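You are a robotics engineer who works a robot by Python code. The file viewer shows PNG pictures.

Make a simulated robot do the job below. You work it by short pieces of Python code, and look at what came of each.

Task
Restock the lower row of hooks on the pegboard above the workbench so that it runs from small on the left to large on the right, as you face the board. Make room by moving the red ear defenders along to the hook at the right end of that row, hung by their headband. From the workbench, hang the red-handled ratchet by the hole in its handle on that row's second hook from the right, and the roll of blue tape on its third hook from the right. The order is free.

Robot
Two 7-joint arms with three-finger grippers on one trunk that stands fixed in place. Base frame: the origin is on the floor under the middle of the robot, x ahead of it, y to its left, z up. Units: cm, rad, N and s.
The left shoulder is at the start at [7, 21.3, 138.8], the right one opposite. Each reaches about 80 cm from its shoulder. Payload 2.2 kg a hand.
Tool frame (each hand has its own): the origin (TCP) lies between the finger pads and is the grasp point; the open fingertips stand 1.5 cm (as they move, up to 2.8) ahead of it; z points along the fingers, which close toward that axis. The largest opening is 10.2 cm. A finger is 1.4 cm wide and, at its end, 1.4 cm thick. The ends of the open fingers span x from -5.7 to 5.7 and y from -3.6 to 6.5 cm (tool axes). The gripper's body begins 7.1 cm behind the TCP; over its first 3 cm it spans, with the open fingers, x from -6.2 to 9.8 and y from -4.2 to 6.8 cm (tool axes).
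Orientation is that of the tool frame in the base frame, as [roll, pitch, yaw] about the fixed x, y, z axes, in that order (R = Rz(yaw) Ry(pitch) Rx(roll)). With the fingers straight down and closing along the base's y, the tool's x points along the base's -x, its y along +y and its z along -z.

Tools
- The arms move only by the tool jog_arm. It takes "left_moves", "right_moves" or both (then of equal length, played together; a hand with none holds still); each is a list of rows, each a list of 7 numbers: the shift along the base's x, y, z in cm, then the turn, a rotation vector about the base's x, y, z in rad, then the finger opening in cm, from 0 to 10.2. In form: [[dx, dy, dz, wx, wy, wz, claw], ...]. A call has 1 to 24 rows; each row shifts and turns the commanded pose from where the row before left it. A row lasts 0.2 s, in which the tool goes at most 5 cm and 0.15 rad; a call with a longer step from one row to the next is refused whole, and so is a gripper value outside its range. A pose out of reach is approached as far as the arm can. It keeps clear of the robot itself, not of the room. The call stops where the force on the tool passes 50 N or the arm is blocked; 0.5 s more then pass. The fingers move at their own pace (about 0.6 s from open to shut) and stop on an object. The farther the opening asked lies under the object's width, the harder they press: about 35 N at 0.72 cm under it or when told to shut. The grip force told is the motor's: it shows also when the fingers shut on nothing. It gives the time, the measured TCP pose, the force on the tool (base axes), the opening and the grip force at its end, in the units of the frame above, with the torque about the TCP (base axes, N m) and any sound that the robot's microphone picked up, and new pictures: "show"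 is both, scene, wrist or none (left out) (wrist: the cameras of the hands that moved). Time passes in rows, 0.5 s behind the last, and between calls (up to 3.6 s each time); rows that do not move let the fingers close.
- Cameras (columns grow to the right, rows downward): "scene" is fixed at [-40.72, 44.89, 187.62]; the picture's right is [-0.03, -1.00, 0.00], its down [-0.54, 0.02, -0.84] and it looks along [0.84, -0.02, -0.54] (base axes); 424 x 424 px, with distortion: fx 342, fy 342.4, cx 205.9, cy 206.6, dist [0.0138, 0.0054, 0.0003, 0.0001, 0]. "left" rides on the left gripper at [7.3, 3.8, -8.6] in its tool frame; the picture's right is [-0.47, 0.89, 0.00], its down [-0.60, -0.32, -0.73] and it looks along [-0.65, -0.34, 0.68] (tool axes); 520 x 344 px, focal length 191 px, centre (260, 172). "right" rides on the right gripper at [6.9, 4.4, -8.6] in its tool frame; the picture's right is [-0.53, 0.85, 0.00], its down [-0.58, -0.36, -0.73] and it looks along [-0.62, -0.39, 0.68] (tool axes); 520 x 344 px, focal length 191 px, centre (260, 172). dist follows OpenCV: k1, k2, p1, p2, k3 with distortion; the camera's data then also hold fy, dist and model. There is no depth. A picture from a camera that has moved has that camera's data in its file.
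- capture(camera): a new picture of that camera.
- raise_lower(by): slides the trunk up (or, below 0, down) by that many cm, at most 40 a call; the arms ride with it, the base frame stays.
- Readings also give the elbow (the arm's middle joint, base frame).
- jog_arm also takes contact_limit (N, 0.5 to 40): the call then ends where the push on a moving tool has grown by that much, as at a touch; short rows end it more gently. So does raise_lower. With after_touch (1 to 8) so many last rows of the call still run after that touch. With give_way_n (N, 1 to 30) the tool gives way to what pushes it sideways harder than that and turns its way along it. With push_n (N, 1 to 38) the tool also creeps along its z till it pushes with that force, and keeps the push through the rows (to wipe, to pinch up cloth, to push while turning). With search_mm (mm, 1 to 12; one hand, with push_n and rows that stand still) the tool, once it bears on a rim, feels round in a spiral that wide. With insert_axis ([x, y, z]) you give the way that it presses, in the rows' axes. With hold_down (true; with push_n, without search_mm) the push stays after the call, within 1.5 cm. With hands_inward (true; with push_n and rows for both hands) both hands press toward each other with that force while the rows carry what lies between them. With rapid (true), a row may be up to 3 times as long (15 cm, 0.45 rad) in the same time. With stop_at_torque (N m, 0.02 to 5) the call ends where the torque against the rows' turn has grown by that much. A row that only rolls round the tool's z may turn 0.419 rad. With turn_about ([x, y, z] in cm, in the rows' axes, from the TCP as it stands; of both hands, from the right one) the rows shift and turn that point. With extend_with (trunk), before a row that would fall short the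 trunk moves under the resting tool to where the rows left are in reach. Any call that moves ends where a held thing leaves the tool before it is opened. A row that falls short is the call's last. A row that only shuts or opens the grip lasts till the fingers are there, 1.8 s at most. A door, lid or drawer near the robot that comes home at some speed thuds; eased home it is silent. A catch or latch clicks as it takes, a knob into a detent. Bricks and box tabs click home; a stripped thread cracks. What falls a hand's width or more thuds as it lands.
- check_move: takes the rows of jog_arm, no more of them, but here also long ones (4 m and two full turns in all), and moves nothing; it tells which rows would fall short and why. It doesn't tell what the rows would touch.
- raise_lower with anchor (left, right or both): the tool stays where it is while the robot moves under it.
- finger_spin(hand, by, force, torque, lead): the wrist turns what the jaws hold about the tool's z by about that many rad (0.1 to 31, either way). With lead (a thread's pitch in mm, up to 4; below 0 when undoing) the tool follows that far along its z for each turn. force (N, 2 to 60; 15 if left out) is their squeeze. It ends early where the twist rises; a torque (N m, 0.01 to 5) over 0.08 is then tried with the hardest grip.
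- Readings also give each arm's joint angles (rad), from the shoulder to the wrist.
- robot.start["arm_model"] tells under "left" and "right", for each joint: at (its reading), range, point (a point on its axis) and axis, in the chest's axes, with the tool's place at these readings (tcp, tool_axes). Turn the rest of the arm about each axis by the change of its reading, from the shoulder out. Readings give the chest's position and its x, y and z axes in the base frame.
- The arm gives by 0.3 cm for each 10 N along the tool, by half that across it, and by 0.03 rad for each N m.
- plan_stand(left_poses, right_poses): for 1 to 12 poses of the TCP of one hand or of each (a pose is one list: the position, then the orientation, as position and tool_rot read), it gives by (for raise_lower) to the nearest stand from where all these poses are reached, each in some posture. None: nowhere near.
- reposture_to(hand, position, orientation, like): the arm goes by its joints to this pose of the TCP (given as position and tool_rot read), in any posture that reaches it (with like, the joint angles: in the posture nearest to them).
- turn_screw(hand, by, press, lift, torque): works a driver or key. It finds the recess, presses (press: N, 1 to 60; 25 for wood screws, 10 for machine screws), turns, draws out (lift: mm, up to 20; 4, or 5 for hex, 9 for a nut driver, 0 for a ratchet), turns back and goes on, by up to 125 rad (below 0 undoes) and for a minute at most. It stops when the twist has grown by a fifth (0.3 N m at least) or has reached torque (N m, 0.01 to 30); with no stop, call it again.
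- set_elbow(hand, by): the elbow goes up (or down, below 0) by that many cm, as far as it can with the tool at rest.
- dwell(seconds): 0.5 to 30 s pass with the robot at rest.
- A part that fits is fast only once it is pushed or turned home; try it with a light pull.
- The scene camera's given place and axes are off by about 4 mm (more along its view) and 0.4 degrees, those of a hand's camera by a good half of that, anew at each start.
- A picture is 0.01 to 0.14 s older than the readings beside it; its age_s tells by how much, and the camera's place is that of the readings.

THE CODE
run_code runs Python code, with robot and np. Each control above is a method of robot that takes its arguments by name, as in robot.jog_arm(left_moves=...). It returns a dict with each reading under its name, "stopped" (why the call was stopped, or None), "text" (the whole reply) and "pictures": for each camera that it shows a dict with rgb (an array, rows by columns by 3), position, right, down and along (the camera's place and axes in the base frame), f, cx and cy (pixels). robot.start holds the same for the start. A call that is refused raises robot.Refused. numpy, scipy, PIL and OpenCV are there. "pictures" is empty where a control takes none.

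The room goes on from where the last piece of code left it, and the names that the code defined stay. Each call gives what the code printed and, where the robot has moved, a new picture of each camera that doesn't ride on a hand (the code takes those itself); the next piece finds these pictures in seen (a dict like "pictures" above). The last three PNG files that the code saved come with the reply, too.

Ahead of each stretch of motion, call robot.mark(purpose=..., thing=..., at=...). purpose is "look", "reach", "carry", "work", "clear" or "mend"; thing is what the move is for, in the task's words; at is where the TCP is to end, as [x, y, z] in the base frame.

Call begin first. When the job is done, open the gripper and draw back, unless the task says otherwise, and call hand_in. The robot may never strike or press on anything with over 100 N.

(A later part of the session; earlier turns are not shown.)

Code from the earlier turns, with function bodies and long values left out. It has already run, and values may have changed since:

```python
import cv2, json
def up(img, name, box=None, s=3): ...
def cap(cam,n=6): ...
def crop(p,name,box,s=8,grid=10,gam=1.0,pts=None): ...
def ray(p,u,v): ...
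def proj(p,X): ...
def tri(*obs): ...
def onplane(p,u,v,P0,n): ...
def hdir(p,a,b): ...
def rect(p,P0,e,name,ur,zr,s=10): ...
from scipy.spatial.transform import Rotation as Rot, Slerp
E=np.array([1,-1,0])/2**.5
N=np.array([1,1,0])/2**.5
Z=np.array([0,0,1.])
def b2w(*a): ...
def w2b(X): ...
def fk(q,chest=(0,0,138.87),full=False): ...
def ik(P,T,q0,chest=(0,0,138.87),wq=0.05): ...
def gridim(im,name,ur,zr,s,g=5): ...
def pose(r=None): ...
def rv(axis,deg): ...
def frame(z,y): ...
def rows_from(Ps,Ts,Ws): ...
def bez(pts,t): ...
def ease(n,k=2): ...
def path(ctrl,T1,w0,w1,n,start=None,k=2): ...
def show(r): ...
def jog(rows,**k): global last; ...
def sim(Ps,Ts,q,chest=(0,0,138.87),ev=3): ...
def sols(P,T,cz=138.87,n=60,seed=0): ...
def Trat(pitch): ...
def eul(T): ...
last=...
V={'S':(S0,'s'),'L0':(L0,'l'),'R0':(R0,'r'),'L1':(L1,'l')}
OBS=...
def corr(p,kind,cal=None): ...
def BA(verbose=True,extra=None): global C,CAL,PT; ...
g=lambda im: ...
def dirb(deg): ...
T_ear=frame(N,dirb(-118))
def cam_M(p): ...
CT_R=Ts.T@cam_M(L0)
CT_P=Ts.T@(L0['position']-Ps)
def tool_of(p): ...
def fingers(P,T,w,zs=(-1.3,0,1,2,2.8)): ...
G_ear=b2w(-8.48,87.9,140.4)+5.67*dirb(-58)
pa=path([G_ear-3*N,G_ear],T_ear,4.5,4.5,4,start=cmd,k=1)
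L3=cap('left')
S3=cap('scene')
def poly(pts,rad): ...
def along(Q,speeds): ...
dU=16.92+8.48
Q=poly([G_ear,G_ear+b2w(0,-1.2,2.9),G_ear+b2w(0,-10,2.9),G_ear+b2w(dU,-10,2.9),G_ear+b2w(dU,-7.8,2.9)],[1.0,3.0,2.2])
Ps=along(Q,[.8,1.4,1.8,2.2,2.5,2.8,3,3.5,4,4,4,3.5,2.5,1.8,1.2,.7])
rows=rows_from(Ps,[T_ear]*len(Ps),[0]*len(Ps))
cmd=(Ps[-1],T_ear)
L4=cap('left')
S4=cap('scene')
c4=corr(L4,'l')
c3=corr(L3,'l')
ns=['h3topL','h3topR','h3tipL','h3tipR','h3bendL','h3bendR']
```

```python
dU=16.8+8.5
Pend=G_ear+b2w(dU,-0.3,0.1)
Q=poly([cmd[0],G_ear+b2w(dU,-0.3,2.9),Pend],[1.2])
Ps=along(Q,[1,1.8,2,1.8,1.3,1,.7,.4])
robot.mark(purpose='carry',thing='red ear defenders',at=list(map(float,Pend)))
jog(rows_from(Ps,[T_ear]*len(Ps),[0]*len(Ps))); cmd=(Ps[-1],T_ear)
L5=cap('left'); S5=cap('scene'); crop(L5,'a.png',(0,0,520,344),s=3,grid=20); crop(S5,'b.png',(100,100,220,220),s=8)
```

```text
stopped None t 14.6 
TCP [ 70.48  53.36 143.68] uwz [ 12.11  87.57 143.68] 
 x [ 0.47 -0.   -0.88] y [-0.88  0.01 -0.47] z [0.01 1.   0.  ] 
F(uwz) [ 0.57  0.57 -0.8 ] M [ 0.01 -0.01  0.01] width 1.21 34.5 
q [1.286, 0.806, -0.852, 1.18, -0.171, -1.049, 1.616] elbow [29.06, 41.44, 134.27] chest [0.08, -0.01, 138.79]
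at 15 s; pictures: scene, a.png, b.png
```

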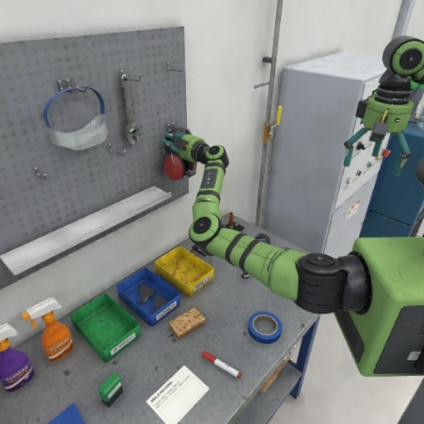

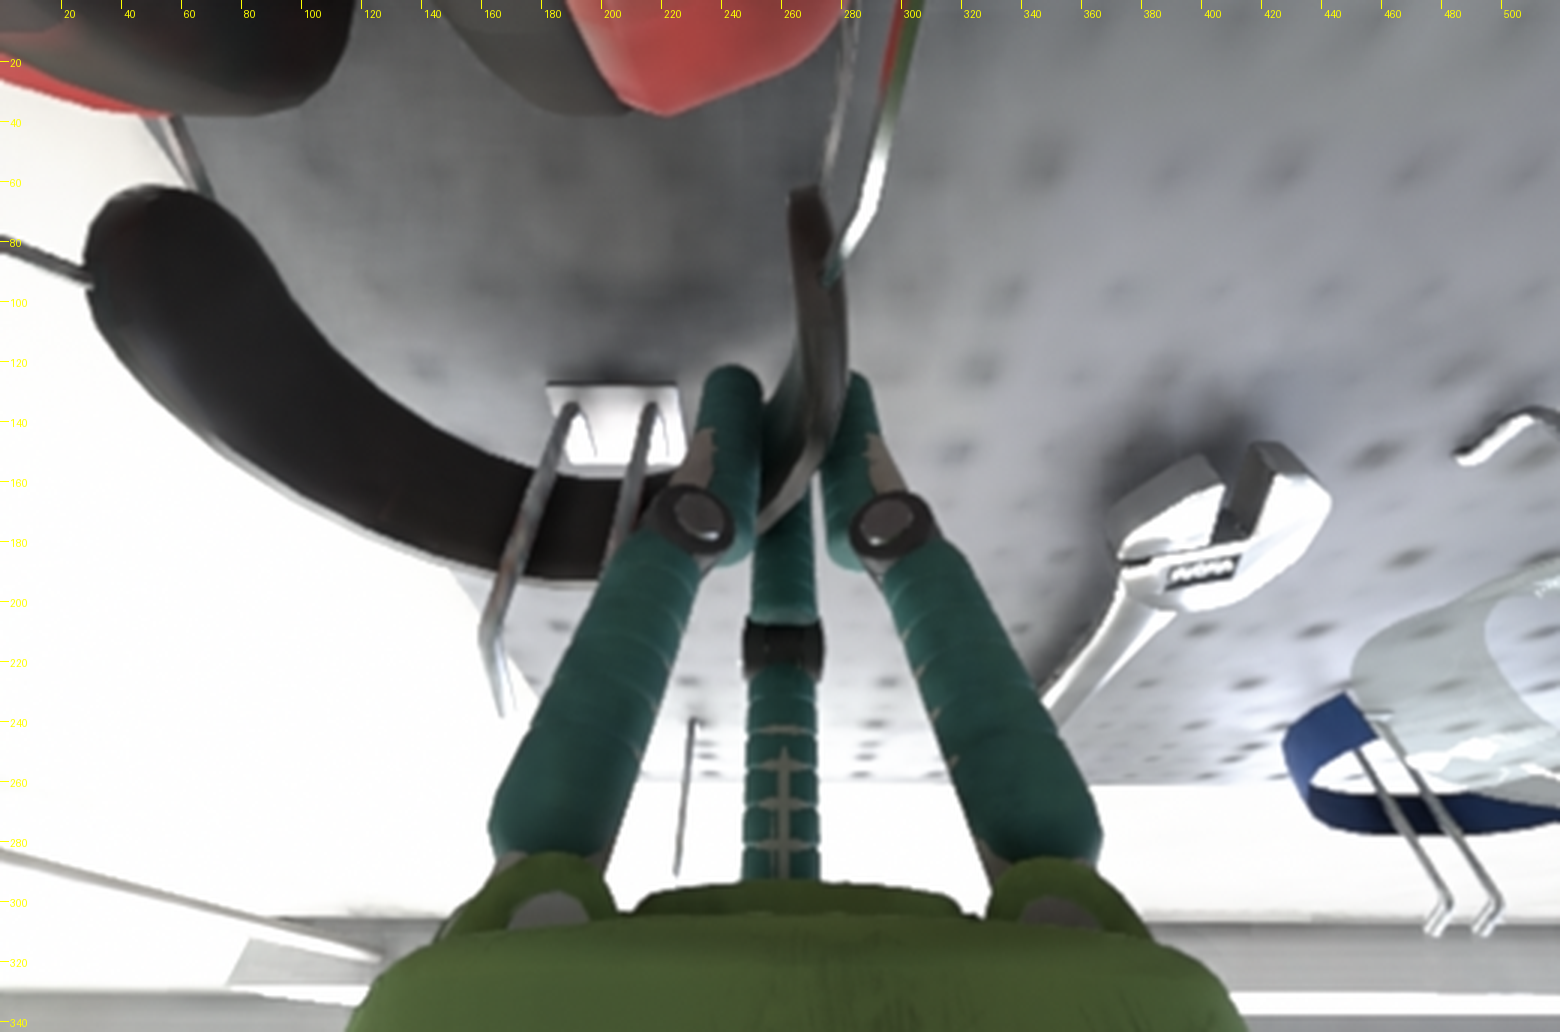

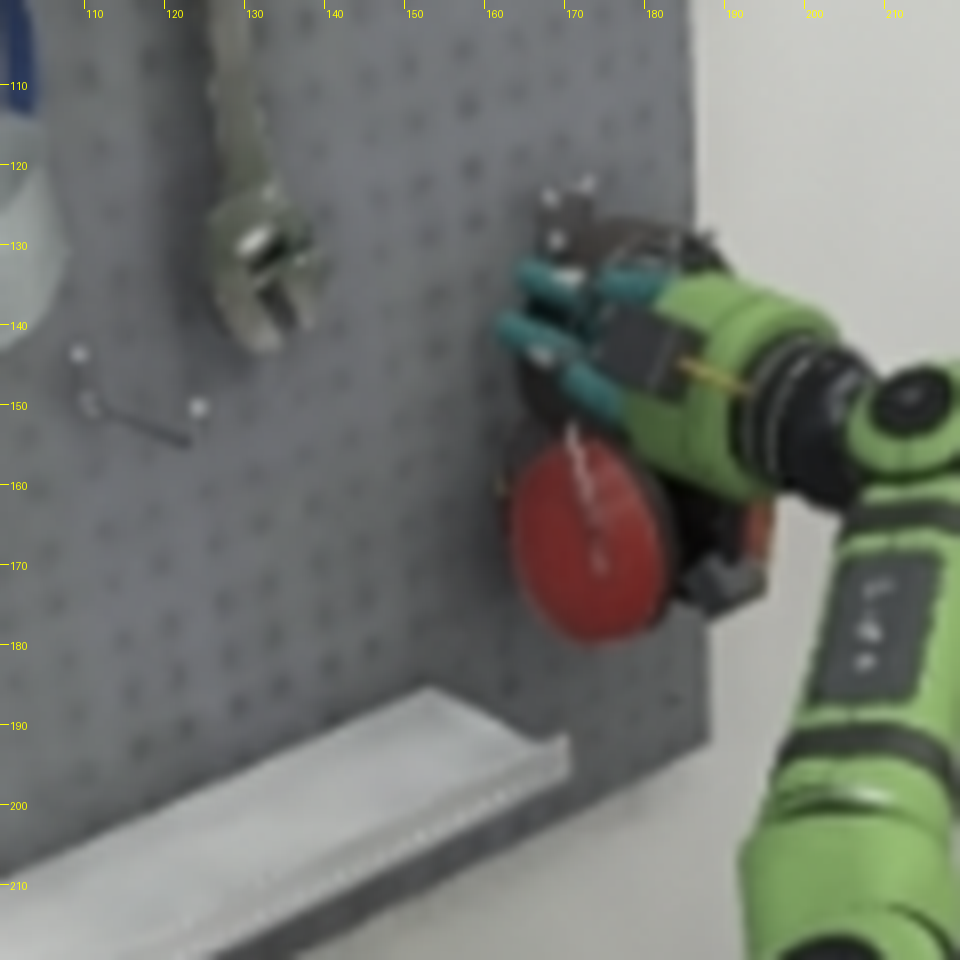

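```python
def Tgr(yaw,tilt,hole_ang=120):
    # tool frame with the ratchet's hole direction at tool angle hole_ang, leaning by tilt toward the hole end
    T=frame([0,0,-1],[0,1,0])@rv([0,0,1],180-hole_ang)
    return rv(Z,yaw)@rv([0,1,0],-tilt)@T
T_pre=Tgr(4.7,8,125); print(T_pre, T_pre@CT_P)
DZ=24
P_pre=np.array([65.8,26.3,101.5])
P0=cmd[0]
Q=poly([P0,P0-12*N,P_pre+[0,0,DZ]],[6])
sp=[1.2,2.2,2.4]+[1.7]*4+[1.4]*13+[1.0,.6]
Ps=along(Q,sp); n=len(sp)
s=np.r_[0,0,0,ease(n-3,1)]; sr=Slerp([0,1],Rot.from_matrix([T_ear,T_pre])); Ts=[sr(min(x,1)).as_matrix() for x in s]
Ws=[4.2+(7-4.2)*x for x in s]
rows=[[0,0,0,0,0,0,4.2]]+rows_from(Ps,Ts,Ws)
print(len(rows),np.linalg.norm(np.array(rows)[:,3:6],axis=1).max())
for P,T in list(zip(Ps,Ts))[:12]: print(w2b(P),w2b(P+T@CT_P))
print(robot.check_move(left_moves=rows)['text'])
q=sim(Ps,Ts,np.array(last['left_joint angles']))
```

```text
[[-0.63  0.76  0.14]
 [ 0.77  0.64  0.01]
 [-0.08  0.11 -0.99]] [-3.06  8.06  8.3 ]
23 0.13241267625424955
[ 12.01  87.6  143.5 ] [ 12.2   79.04 135.13]
[ 12.01  86.23 143.5 ] [ 12.2   77.68 135.13]
[ 12.01  83.72 143.5 ] [ 12.2   75.17 135.13]
[ 12.02  80.99 143.49] [ 12.21  72.43 135.12]
[ 12.2   79.07 143.29] [ 11.77  70.38 135.07]
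[ 12.64  77.26 142.8 ] [ 10.71  68.33 135.05]
[ 13.35  75.65 141.99] [  9.97  66.65 134.86]
[ 14.3   74.35 140.92] [  9.53  65.42 134.53]
[ 15.2   73.53 139.9 ] [  9.12  64.82 134.37]
[ 16.16  72.87 138.81] [  8.88  64.53 134.25]
[ 17.13  72.23 137.71] [  8.78  64.4  134.2 ]
[ 18.1   71.59 136.62] [  8.83  64.4  134.22]
every row is in reach
0 [ 1.28  0.8  -0.85  1.18 -0.18 -1.05  1.62] 0.0 elbow [ 29.09  41.56 134.34]
3 [ 1.19  0.9  -0.84  1.54 -0.15 -1.31  1.63] 0.0 elbow [ 26.68  43.62 133.08]
6 [ 1.17  1.04 -0.85  1.82  0.12 -1.35  1.4 ] 0.0 elbow [ 23.52  46.24 133.93]
9 [ 1.21  1.09 -0.88  1.86  0.45 -1.28  1.07] 0.0 elbow [ 22.6   47.01 134.98]
12 [ 1.29  1.04 -0.93  1.76  0.77 -1.28  0.66] 0.0 elbow [ 23.94  46.25 135.8 ]
15 [ 1.38  0.92 -0.98  1.56  1.01 -1.39  0.25] 0.0 elbow [ 27.09  43.89 136.59]
18 [ 1.47  0.73 -1.05  1.27  1.16 -1.55 -0.13] 0.0 elbow [ 31.21  39.51 137.77]
21 [ 1.56  0.44 -1.15  0.79  1.21 -1.69 -0.56] 0.0 elbow [ 35.36  31.93 139.87]
22 [ 1.58  0.39 -1.16  0.68  1.2  -1.7  -0.63] 0.0 elbow [ 35.91  30.27 140.28]
at 15 s; pictures: scene
```

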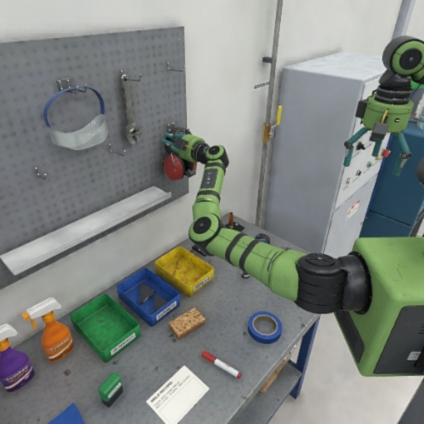

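```python
robot.mark(purpose='clear',thing='red ear defenders',at=list(map(float,Ps[3])))
jog(rows[:4]); L6=cap('left',3); crop(L6,'a.png',(0,0,520,344),s=2,grid=20)
if last['stopped'] is None and np.linalg.norm(last['left_force'])<3:
    robot.mark(purpose='reach',thing='red-handled ratchet',at=[67.5,26.3,93.6])
    jog(rows[4:])
    L7=cap('left')
    if last['stopped'] is None:
        last=robot.raise_lower(by=-DZ); show(last)
        L8=cap('left'); S8=cap('scene'); crop(L8,'b.png',(0,0,520,344),s=3,grid=20); crop(L7,'c.png',(0,0,520,344),s=3,grid=20)
```

```text
stopped None t 16.4 
TCP [ 65.78  48.67 143.36] uwz [ 12.1   80.93 143.36] 
 x [ 0.47 -0.   -0.88] y [-0.88  0.01 -0.47] z [0.01 1.   0.  ] 
F(uwz) [ 0.42  0.14 -0.7 ] M [ 0.05  0.02 -0.02] width 4.02 0.0 
q [1.18, 0.895, -0.819, 1.546, -0.157, -1.306, 1.621] elbow [26.75, 43.35, 132.7] chest [0.02, -0.03, 138.79]
stopped None t 20.8 
TCP [ 65.69  26.16 125.54] uwz [ 27.95  64.95 125.54] 
 x [-0.99  0.1  -0.07] y [0.09 0.99 0.11] z [ 0.08  0.1  -0.99] 
F(uwz) [ 0.49 -0.64 -0.6 ] M [-0.03 -0.    0.  ] width 6.62 0.0 
q [1.587, 0.384, -1.175, 0.681, 1.211, -1.705, -0.634] elbow [35.66, 30.48, 140.53] chest [0.03, -0.03, 138.79]
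stopped None t 24.1 
TCP [ 65.52  26.2  101.47] uwz [ 27.8   64.86 101.47] 
 x [-0.99  0.1  -0.07] y [0.09 0.99 0.11] z [ 0.09  0.11 -0.99] 
F(uwz) [ 0.21 -0.07  0.7 ] M [-0.   -0.03 -0.02] width 6.62 0.0 
q [1.592, 0.387, -1.189, 0.686, 1.225, -1.702, -0.628] elbow [35.66, 30.35, 116.55] chest [0.04, 0.06, 114.81]
at 24 s; pictures: scene, a.png, b.png, c.png
```

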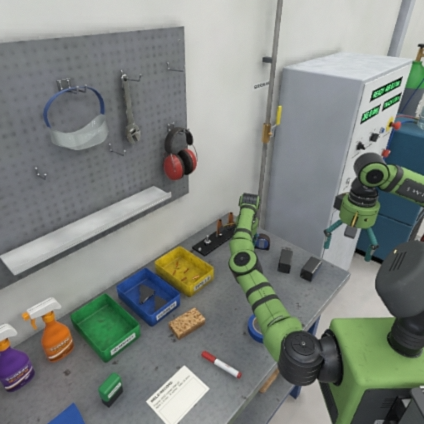

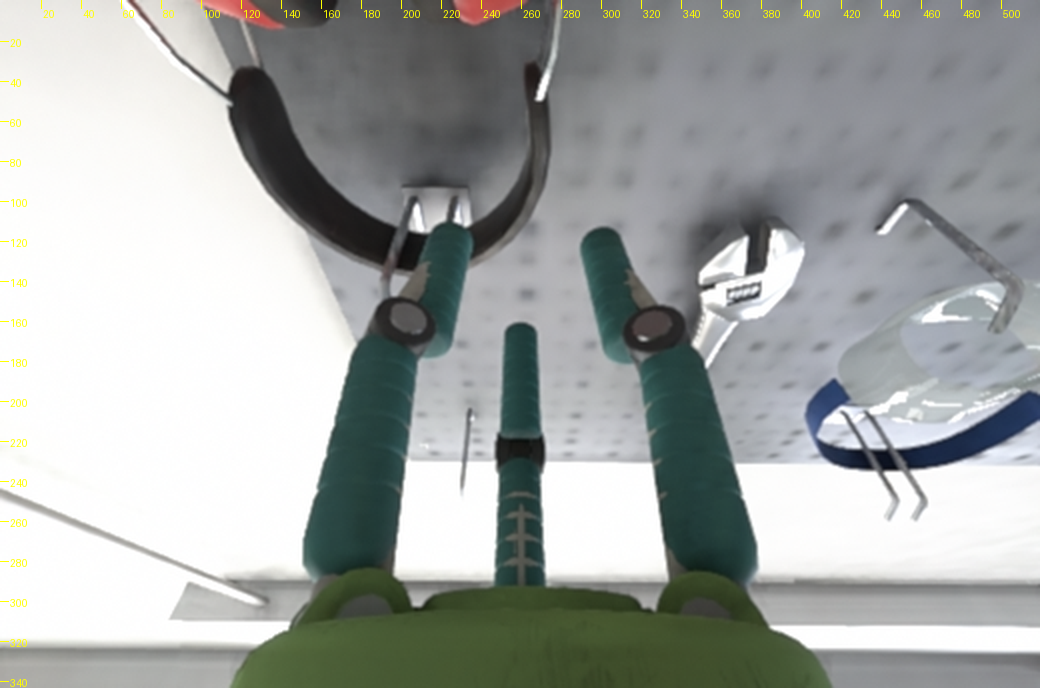

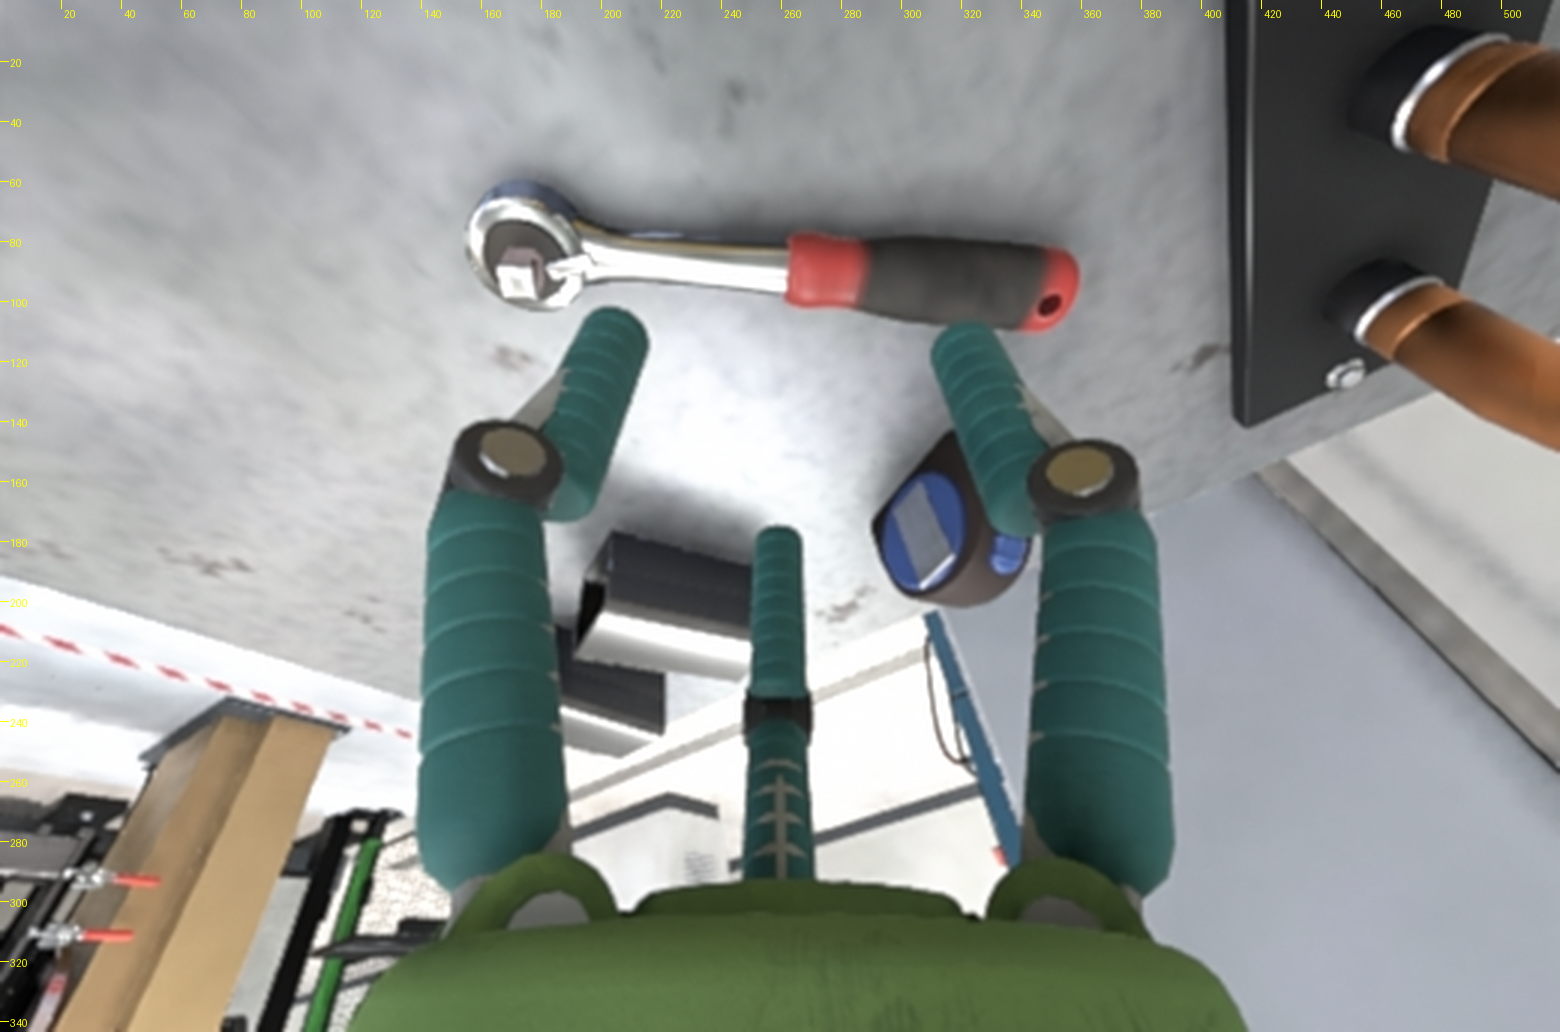

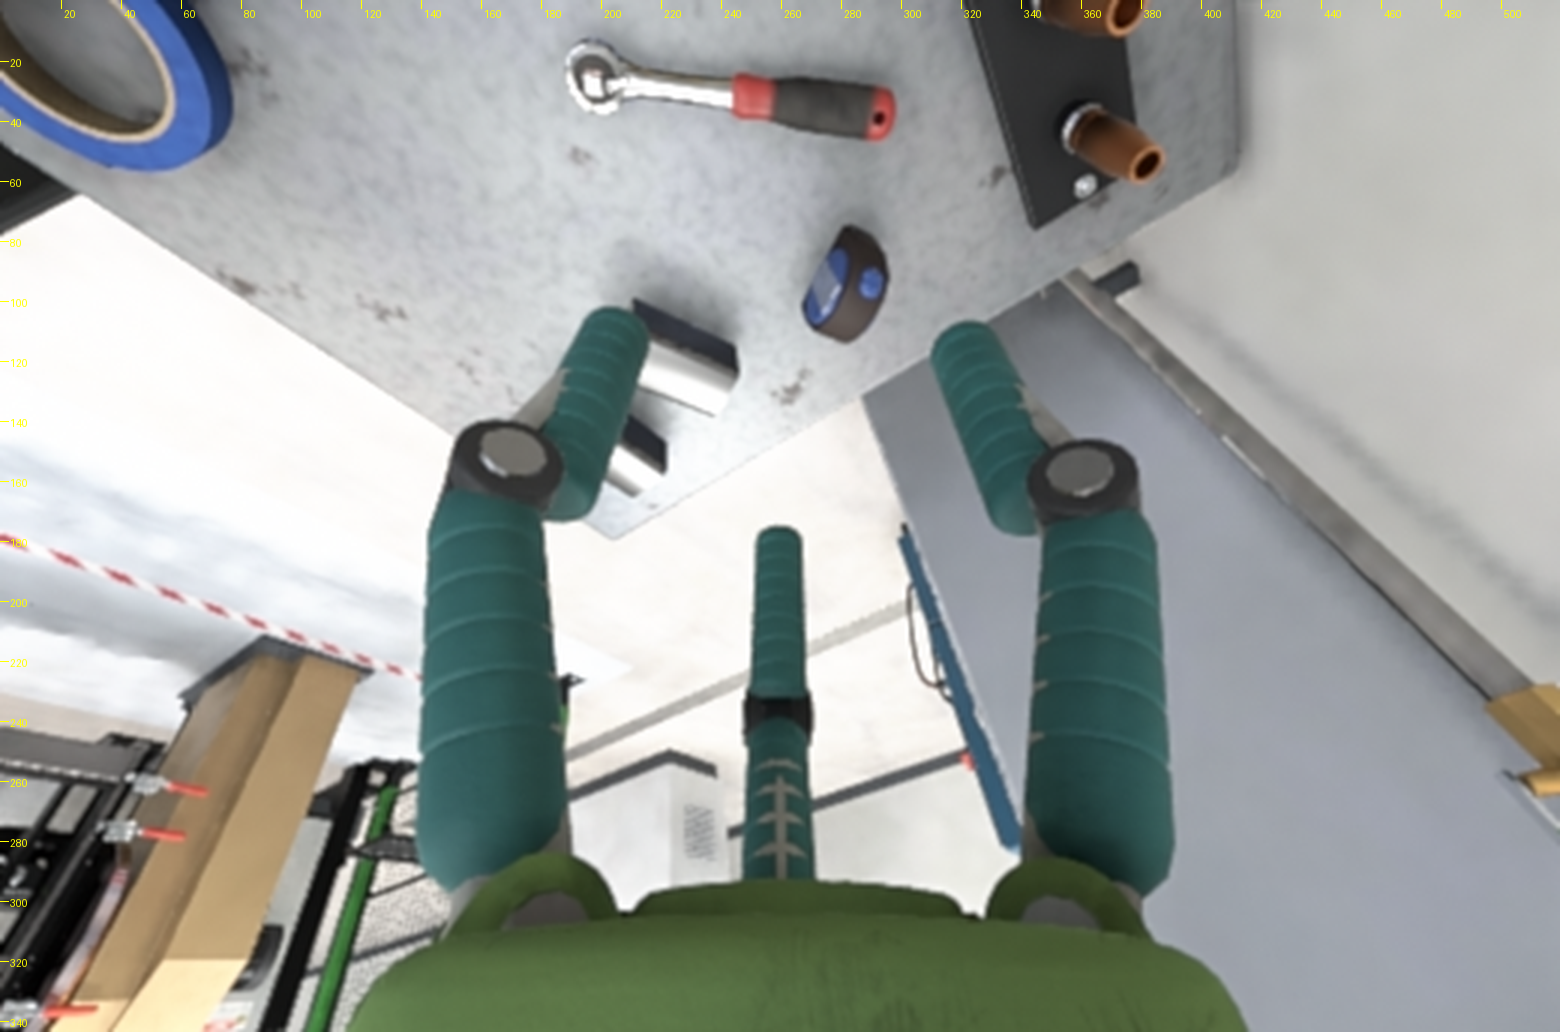

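```python
R8=cap('right')
crop(L8,'a.png',(250,60,370,125),s=12,gam=.8)
crop(L7,'b.png',(180,5,310,65),s=11,gam=.8)
crop(R8,'c.png',(0,0,520,344),s=3,grid=20)
```

```text
at 24 s; pictures: a.png, b.png, c.png
```

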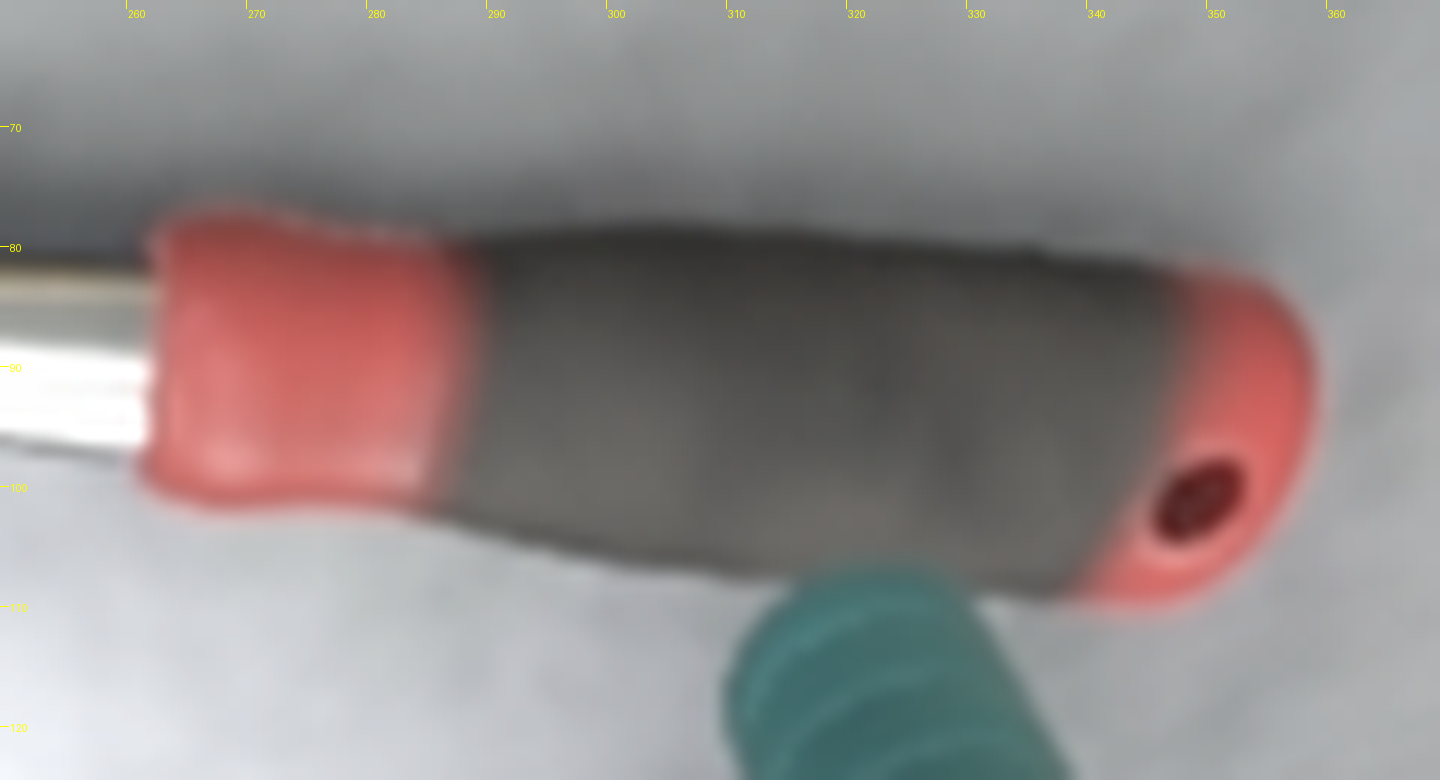

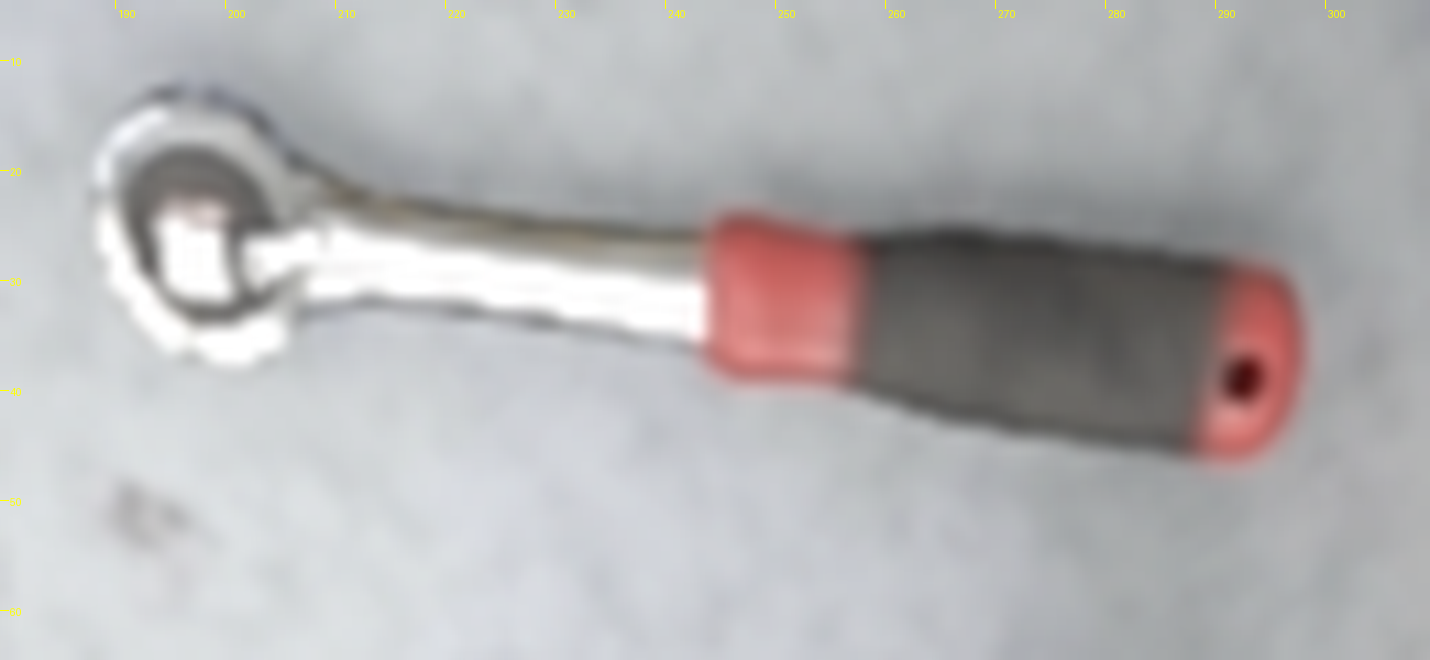

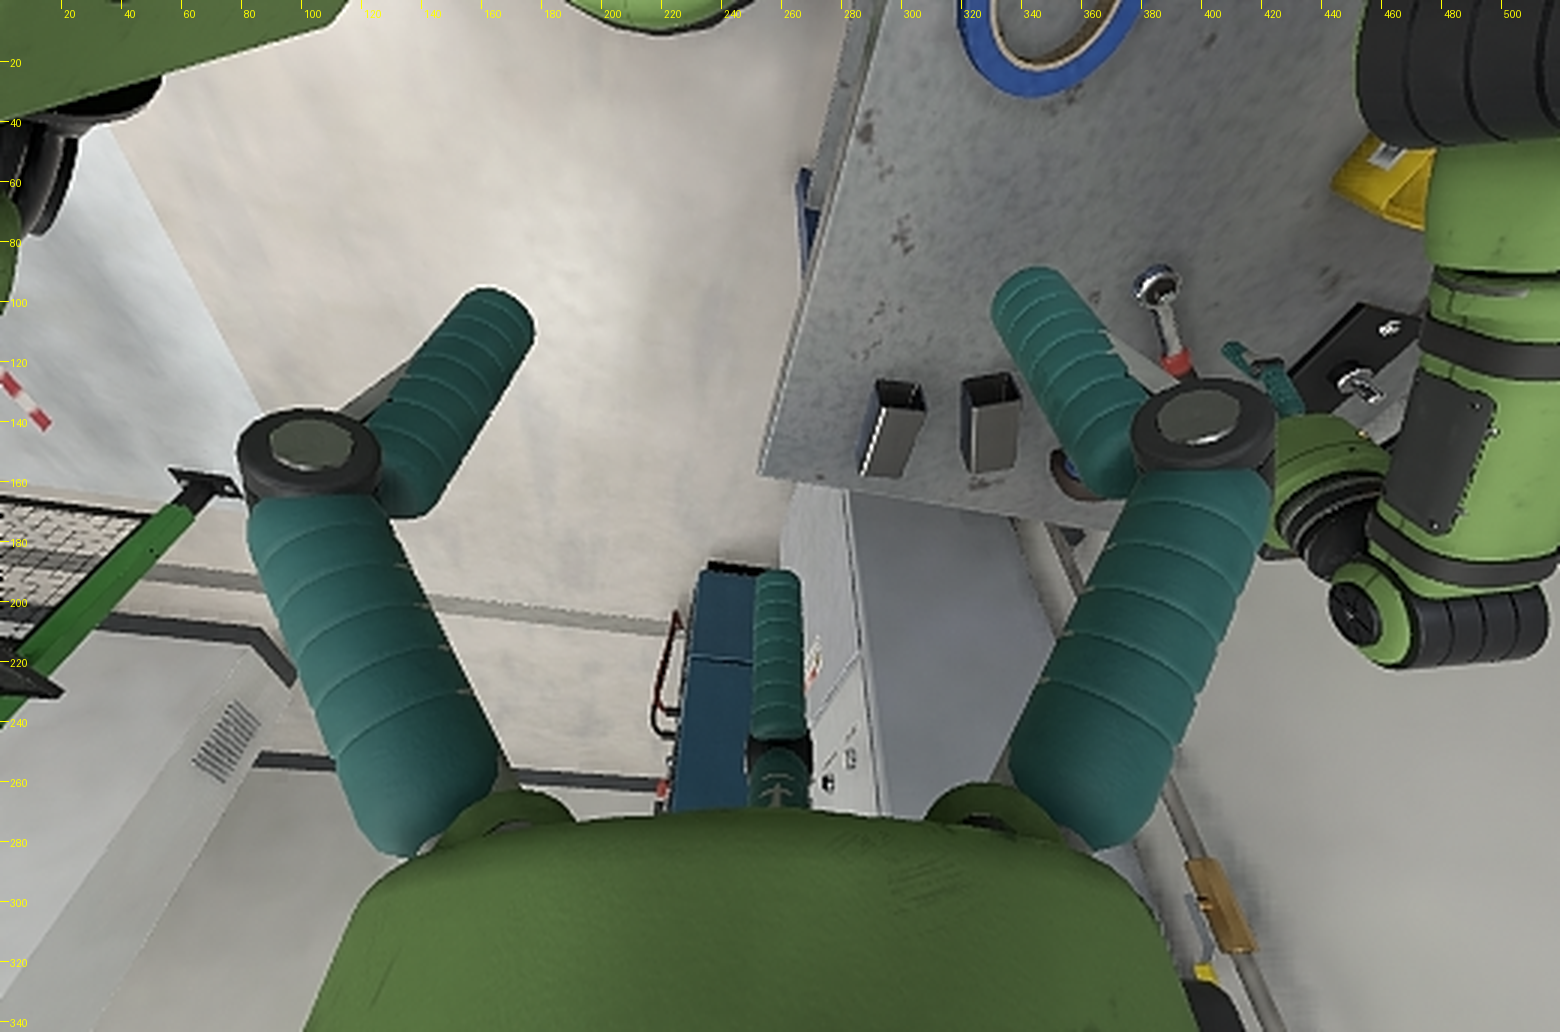

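```python
V['L7']=(L7,'l'); V['L8']=(L8,'l'); V['L4']=(L4,'l'); V['L3']=(L3,'l'); V['L6']=(L6,'l')
OBS['hole']['L7']=(292.4,38.8); OBS['hole']['L8']=(349.3,101.3)
OBS['spot']['L7']=(193,51.4); OBS['spot']['L8']=(170,118.5)
OBS['spot3']['L7']=(79.5,94.5)
OBS['sq']={'L7':(197.5,28.2),'L8':(172,93.5)}
OBS['spot4']={'L7':(331.7,57.3),'L8':(402.5,116.5)}
OBS['h3tipL']['L4']=(216,130); OBS['h3tipR']['L4']=(188.2,130); OBS['h3bendL']['L4']=(214.3,105.5); OBS['h3bendR']['L4']=(185.2,106)
OBS['h2bend']['L3']=(182,219)
OBS['h2knee']={'S':(110.8,150),'L1':(260.5,95.5),'L3':(204,141),'L4':(471,69.5)}
BA()
def topview(p,z,xr,yr,s,name):
    xs=np.arange(xr[0],xr[1],1/s); ys=np.arange(yr[1],yr[0],-1/s); X,Y=np.meshgrid(xs,ys)
    uv=proj(p,np.c_[X.ravel(),Y.ravel(),np.full(X.size,z)]).reshape(X.shape+(2,)).astype(np.float32)
    im=cv2.remap(p['rgb'],uv[...,0],uv[...,1],cv2.INTER_CUBIC); gridim(im,name,xr,yr,s,1)
topview(C['L7'],91.6,(55,79),(22,31),60,'a.png'); topview(C['L8'],PT['hole'][2],(65,79),(23,31),100,'b.png')
crop(L6,'c.png',(425,85,520,175),s=10)
```

```text
s [-0.07  0.11 -0.34] [-0.15  0.27  0.02]
l [-0.17 -0.21  0.2 ] [ 0.14  0.05 -0.01]
r [0.1  0.08 0.02] [-0.23  0.23  0.18]
h3topL [ 76.48  54.2  146.76] uwz [ 15.75  92.41 146.76] {'S': [0.1, 0.2], 'L0': [0.2, 0.4], 'L1': [-0.2, -0.0]}
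h3topR [ 78.    52.6  146.79] uwz [ 17.96  92.35 146.79] {'S': [0.1, 0.4], 'L0': [-0.1, 0.2], 'L1': [0.4, -0.3]}
h3tipR [ 72.44  47.09 146.87] uwz [ 17.93  84.52 146.87] {'S': [-0.0, -0.4], 'L0': [-0.2, -0.3], 'L1': [0.1, 0.2], 'L4': [0.1, -0.1]}
h3tipL [ 70.91  48.67 146.9 ] uwz [ 15.73  84.56 146.9 ] {'S': [-0.3, -0.0], 'L0': [-0.1, -0.3], 'L1': [0.3, 0.1], 'L4': [-0.1, -0.0]}
h3bendR [ 73.06  47.69 145.27] uwz [ 17.94  85.38 145.27] {'S': [0.1, -0.0], 'L0': [-0.3, 0.1], 'L1': [0.3, 0.1], 'L4': [0.1, -0.1]}
h3bendL [ 71.43  49.26 145.2 ] uwz [ 15.68  85.34 145.2 ] {'S': [0.2, 0.0], 'L0': [-0.1, 0.5], 'L1': [0.2, 0.2], 'L4': [0.2, -0.2]}
shelf [ 70.94  60.81 125.47] uwz [  7.17  93.16 125.47] {'S': [-0.0, -0.0], 'L0': [-0.0, -0.0]}
boardBR [ 82.84  47.99 115.32] uwz [ 24.64  92.51 115.32] {'S': [-0.0, -0.1], 'R0': [-0.1, -0.2]}
boardTR [ 83.41  48.02 176.9 ] uwz [ 25.03  92.93 176.9 ] {'S': [-0.1, -0.0], 'L1': [-0.1, 0.2]}
spot [58.   21.19 89.8 ] uwz [26.03 55.99 89.8 ] {'S': [-0.2, 0.1], 'L0': [0.0, -0.2], 'R0': [-0.1, 0.2], 'L7': [0.3, 0.0], 'L8': [-0.2, 0.1]}
spot2 [32.29 29.49 90.08] uwz [ 1.98 43.69 90.08] {'S': [0.1, 0.0], 'L0': [0.2, 0.0]}
spot3 [34.88  9.2  90.06] uwz [18.16 31.17 90.06] {'S': [-0.2, 0.1], 'L0': [0.2, -0.2], 'L7': [0.0, 0.4]}
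hole [76.13 27.09 92.38] uwz [34.68 72.99 92.38] {'S': [0.2, -0.3], 'L0': [0.3, 0.3], 'R0': [0.0, 0.1], 'L7': [0.2, 0.0], 'L8': [-0.3, -0.2]}
head [58.92 25.68 91.56] uwz [23.5  59.82 91.56] {'S': [0.1, 0.1], 'L0': [0.2, 0.3], 'R0': [0.1, -0.1]}
collar [68.41 26.47 91.49] uwz [29.65 67.09 91.49] {'S': [0.2, 0.2], 'L0': [-0.0, -0.3], 'R0': [0.6, 0.4]}
tape [33.57 22.66 92.36] uwz [ 7.72 39.76 92.36] {'S': [-0.1, -0.0], 'L0': [-0.3, 0.0]}
h2tip [ 53.61  65.79 146.94] uwz [ -8.61  84.43 146.94] {'S': [0.1, -0.0], 'L1': [0.0, -0.1]}
h2bend [ 54.25  66.42 145.24] uwz [ -8.6   85.32 145.24] {'S': [0.1, 0.1], 'L1': [0.4, -0.5], 'L3': [-0.3, 0.0]}
wrtip [ 58.26  59.67 167.32] uwz [ -1.    83.39 167.32] {'S': [-0.1, -0.0], 'L1': [-0.0, 0.1]}
wrbend [ 58.72  60.25 165.54] uwz [ -1.09  84.13 165.54] {'S': [0.1, 0.0], 'L1': [0.1, -0.1]}
wrhole [ 63.63  65.08 164.93] uwz [ -1.03  91.02 164.93] {'S': [-0.2, 0.0], 'L1': [-0.1, 0.2]}
u3knee [ 76.96  53.32 165.08] uwz [ 16.71  92.12 165.08] {'S': [-0.1, -0.1], 'L1': [-0.2, -0.5], 'L2': [-0.1, 0.4]}
u3bend [ 72.17  48.4  165.44] uwz [ 16.81  85.26 165.44] {'S': [0.0, -0.1], 'L1': [-0.3, -0.2], 'L2': [0.1, 0.2]}
wireL [ 52.35  71.85 138.92] uwz [-13.79  87.82 138.92] {'L1': [0.0, 0.0], 'L2': [0.0, -0.0]}
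wireR [ 60.01  64.27 138.95] uwz [ -3.01  87.88 138.95] {'L1': [-0.1, 0.5], 'L2': [0.2, -0.1]}
h1tip [ 39.29  83.78 146.84] uwz [-31.46  87.02 146.84] {'S': [0.0, -0.1], 'L2': [0.0, -0.0]}
h1bend [ 39.89  84.61 145.17] uwz [-31.62  88.04 145.17] {'S': [-0.1, 0.2], 'L2': [-0.1, 0.1]}
h1knee [ 42.93  87.48 144.95] uwz [-31.5   92.21 144.95] {'S': [0.0, -0.1], 'L2': [0.0, -0.0]}
h1top [ 43.15  87.58 146.75] uwz [-31.42  92.44 146.75] {'S': [0.0, -0.1], 'L2': [0.0, -0.0]}
sq [59.21 25.73 92.94] uwz [23.67 60.06 92.94] {'L7': [0.4, 0.1], 'L8': [-0.2, -0.1]}
spot4 [86.59 25.19 90.17] uwz [43.41 79.04 90.17] {'L7': [0.7, -0.8], 'L8': [-0.4, 0.4]}
h2knee [ 58.98  71.19 144.84] uwz [ -8.63  92.05 144.84] {'S': [-0.2, -0.0], 'L1': [-0.4, -0.7], 'L3': [-0.1, 1.3], 'L4': [-0.2, -0.6]}
at 24 s; pictures: a.png, b.png, c.png
```

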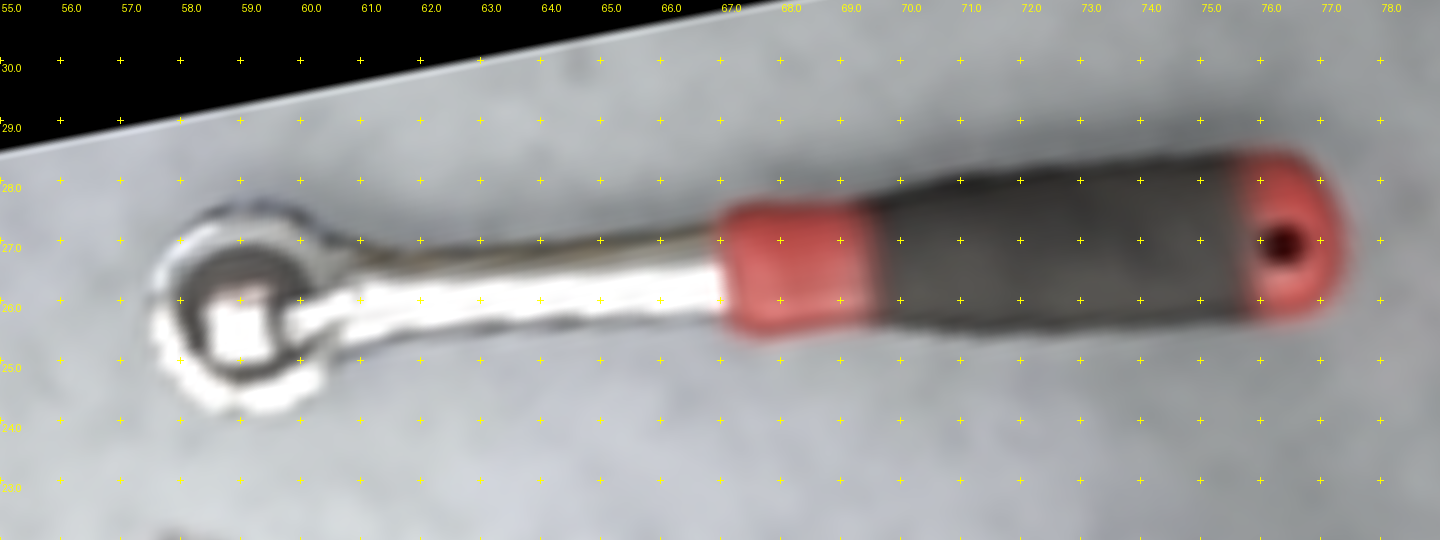

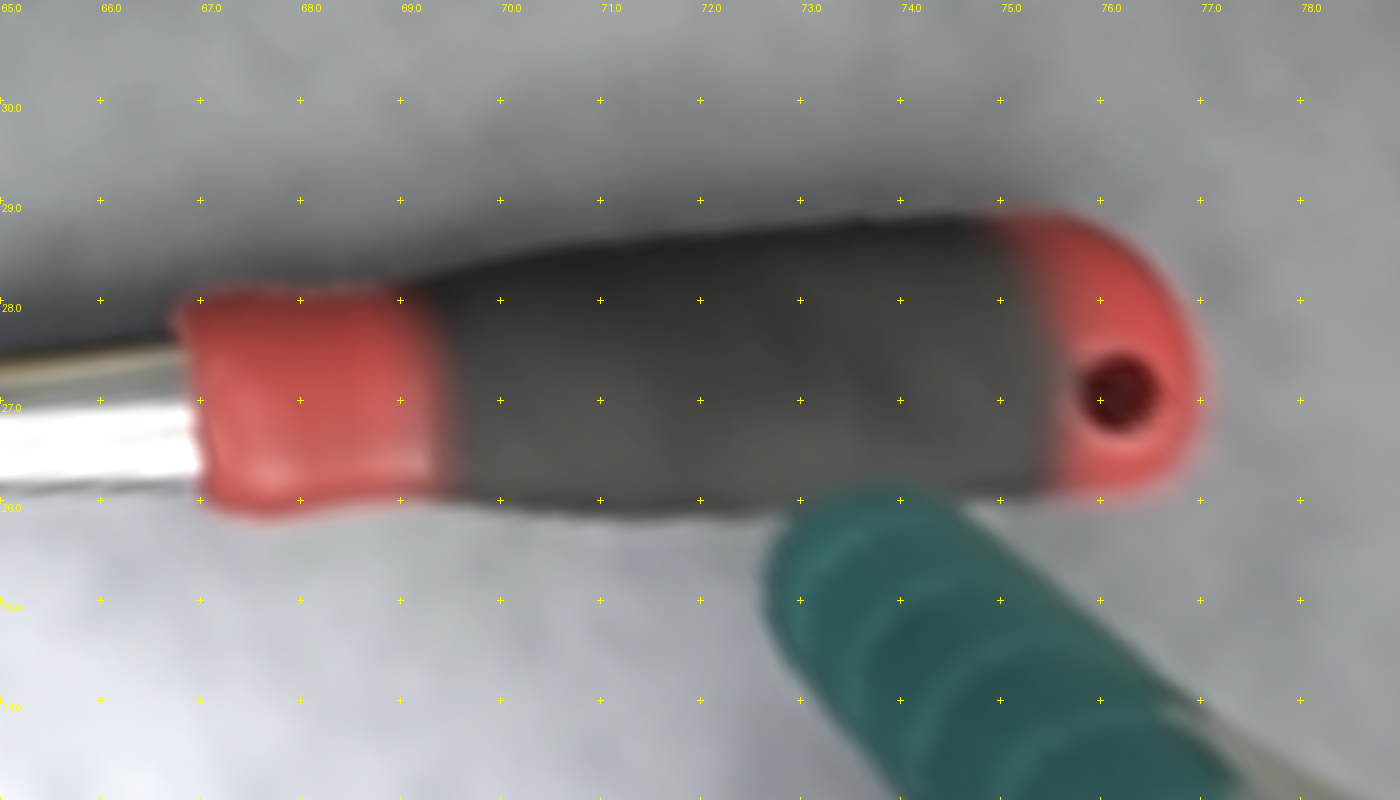

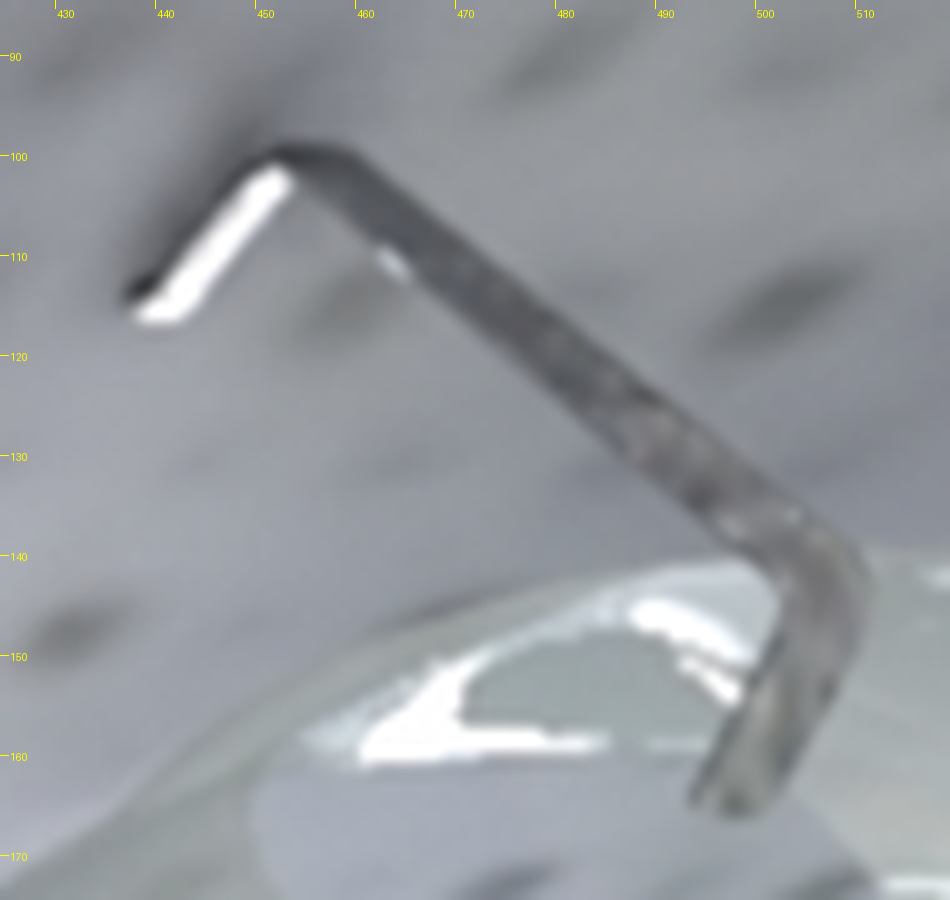

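```python
T_r=Tgr(4.6,9.4,127.4); G_r=np.array([67.68,26.88,93.3])
P,T=pose(); print(tool_of(L8)[0], P, L8['position']-cam_M(L8)@CT_R.T@np.array([7.3,3.8,-8.6]))
cmd=(P_pre,T_pre)
pa=path([G_r+[-.3,0,4],G_r],T_r,7,5.2,6,start=cmd,k=2); rows=rows_from(*pa)
t=robot.check_move(left_moves=rows)['text']; print(t)
if 'every row' in t:
    robot.mark(purpose='reach',thing='red-handled ratchet',at=list(map(float,G_r)))
    jog(rows); L9=cap('left'); crop(L9,'a.png',(0,0,520,344),s=3,grid=20); R9=cap('right'); crop(R9,'b.png',(350,70,450,150),s=8)
    print(L9['position']-cam_M(L9)@CT_R.T@np.array([7.3,3.8,-8.6]))
```

```text
[ 65.9   26.09 101.48] [ 65.52  26.2  101.47] [ 65.76  26.2  101.42]
every row is in reach
stopped None t 25.8 
TCP [67.66 26.7  93.25] uwz [28.96 66.72 93.25] 
 x [-0.99  0.06 -0.09] y [0.05 0.99 0.13] z [ 0.1   0.13 -0.99] 
F(uwz) [-0.14 -0.28 -0.1 ] M [ 0.04 -0.01 -0.01] width 5.12 0.0 
q [1.466, 0.328, -1.183, 0.538, 1.169, -1.506, -0.667] elbow [36.17, 28.41, 112.63] chest [0.02, 0.06, 114.86]
[67.7  26.73 93.24]
at 26 s; pictures: scene, a.png, b.png
```

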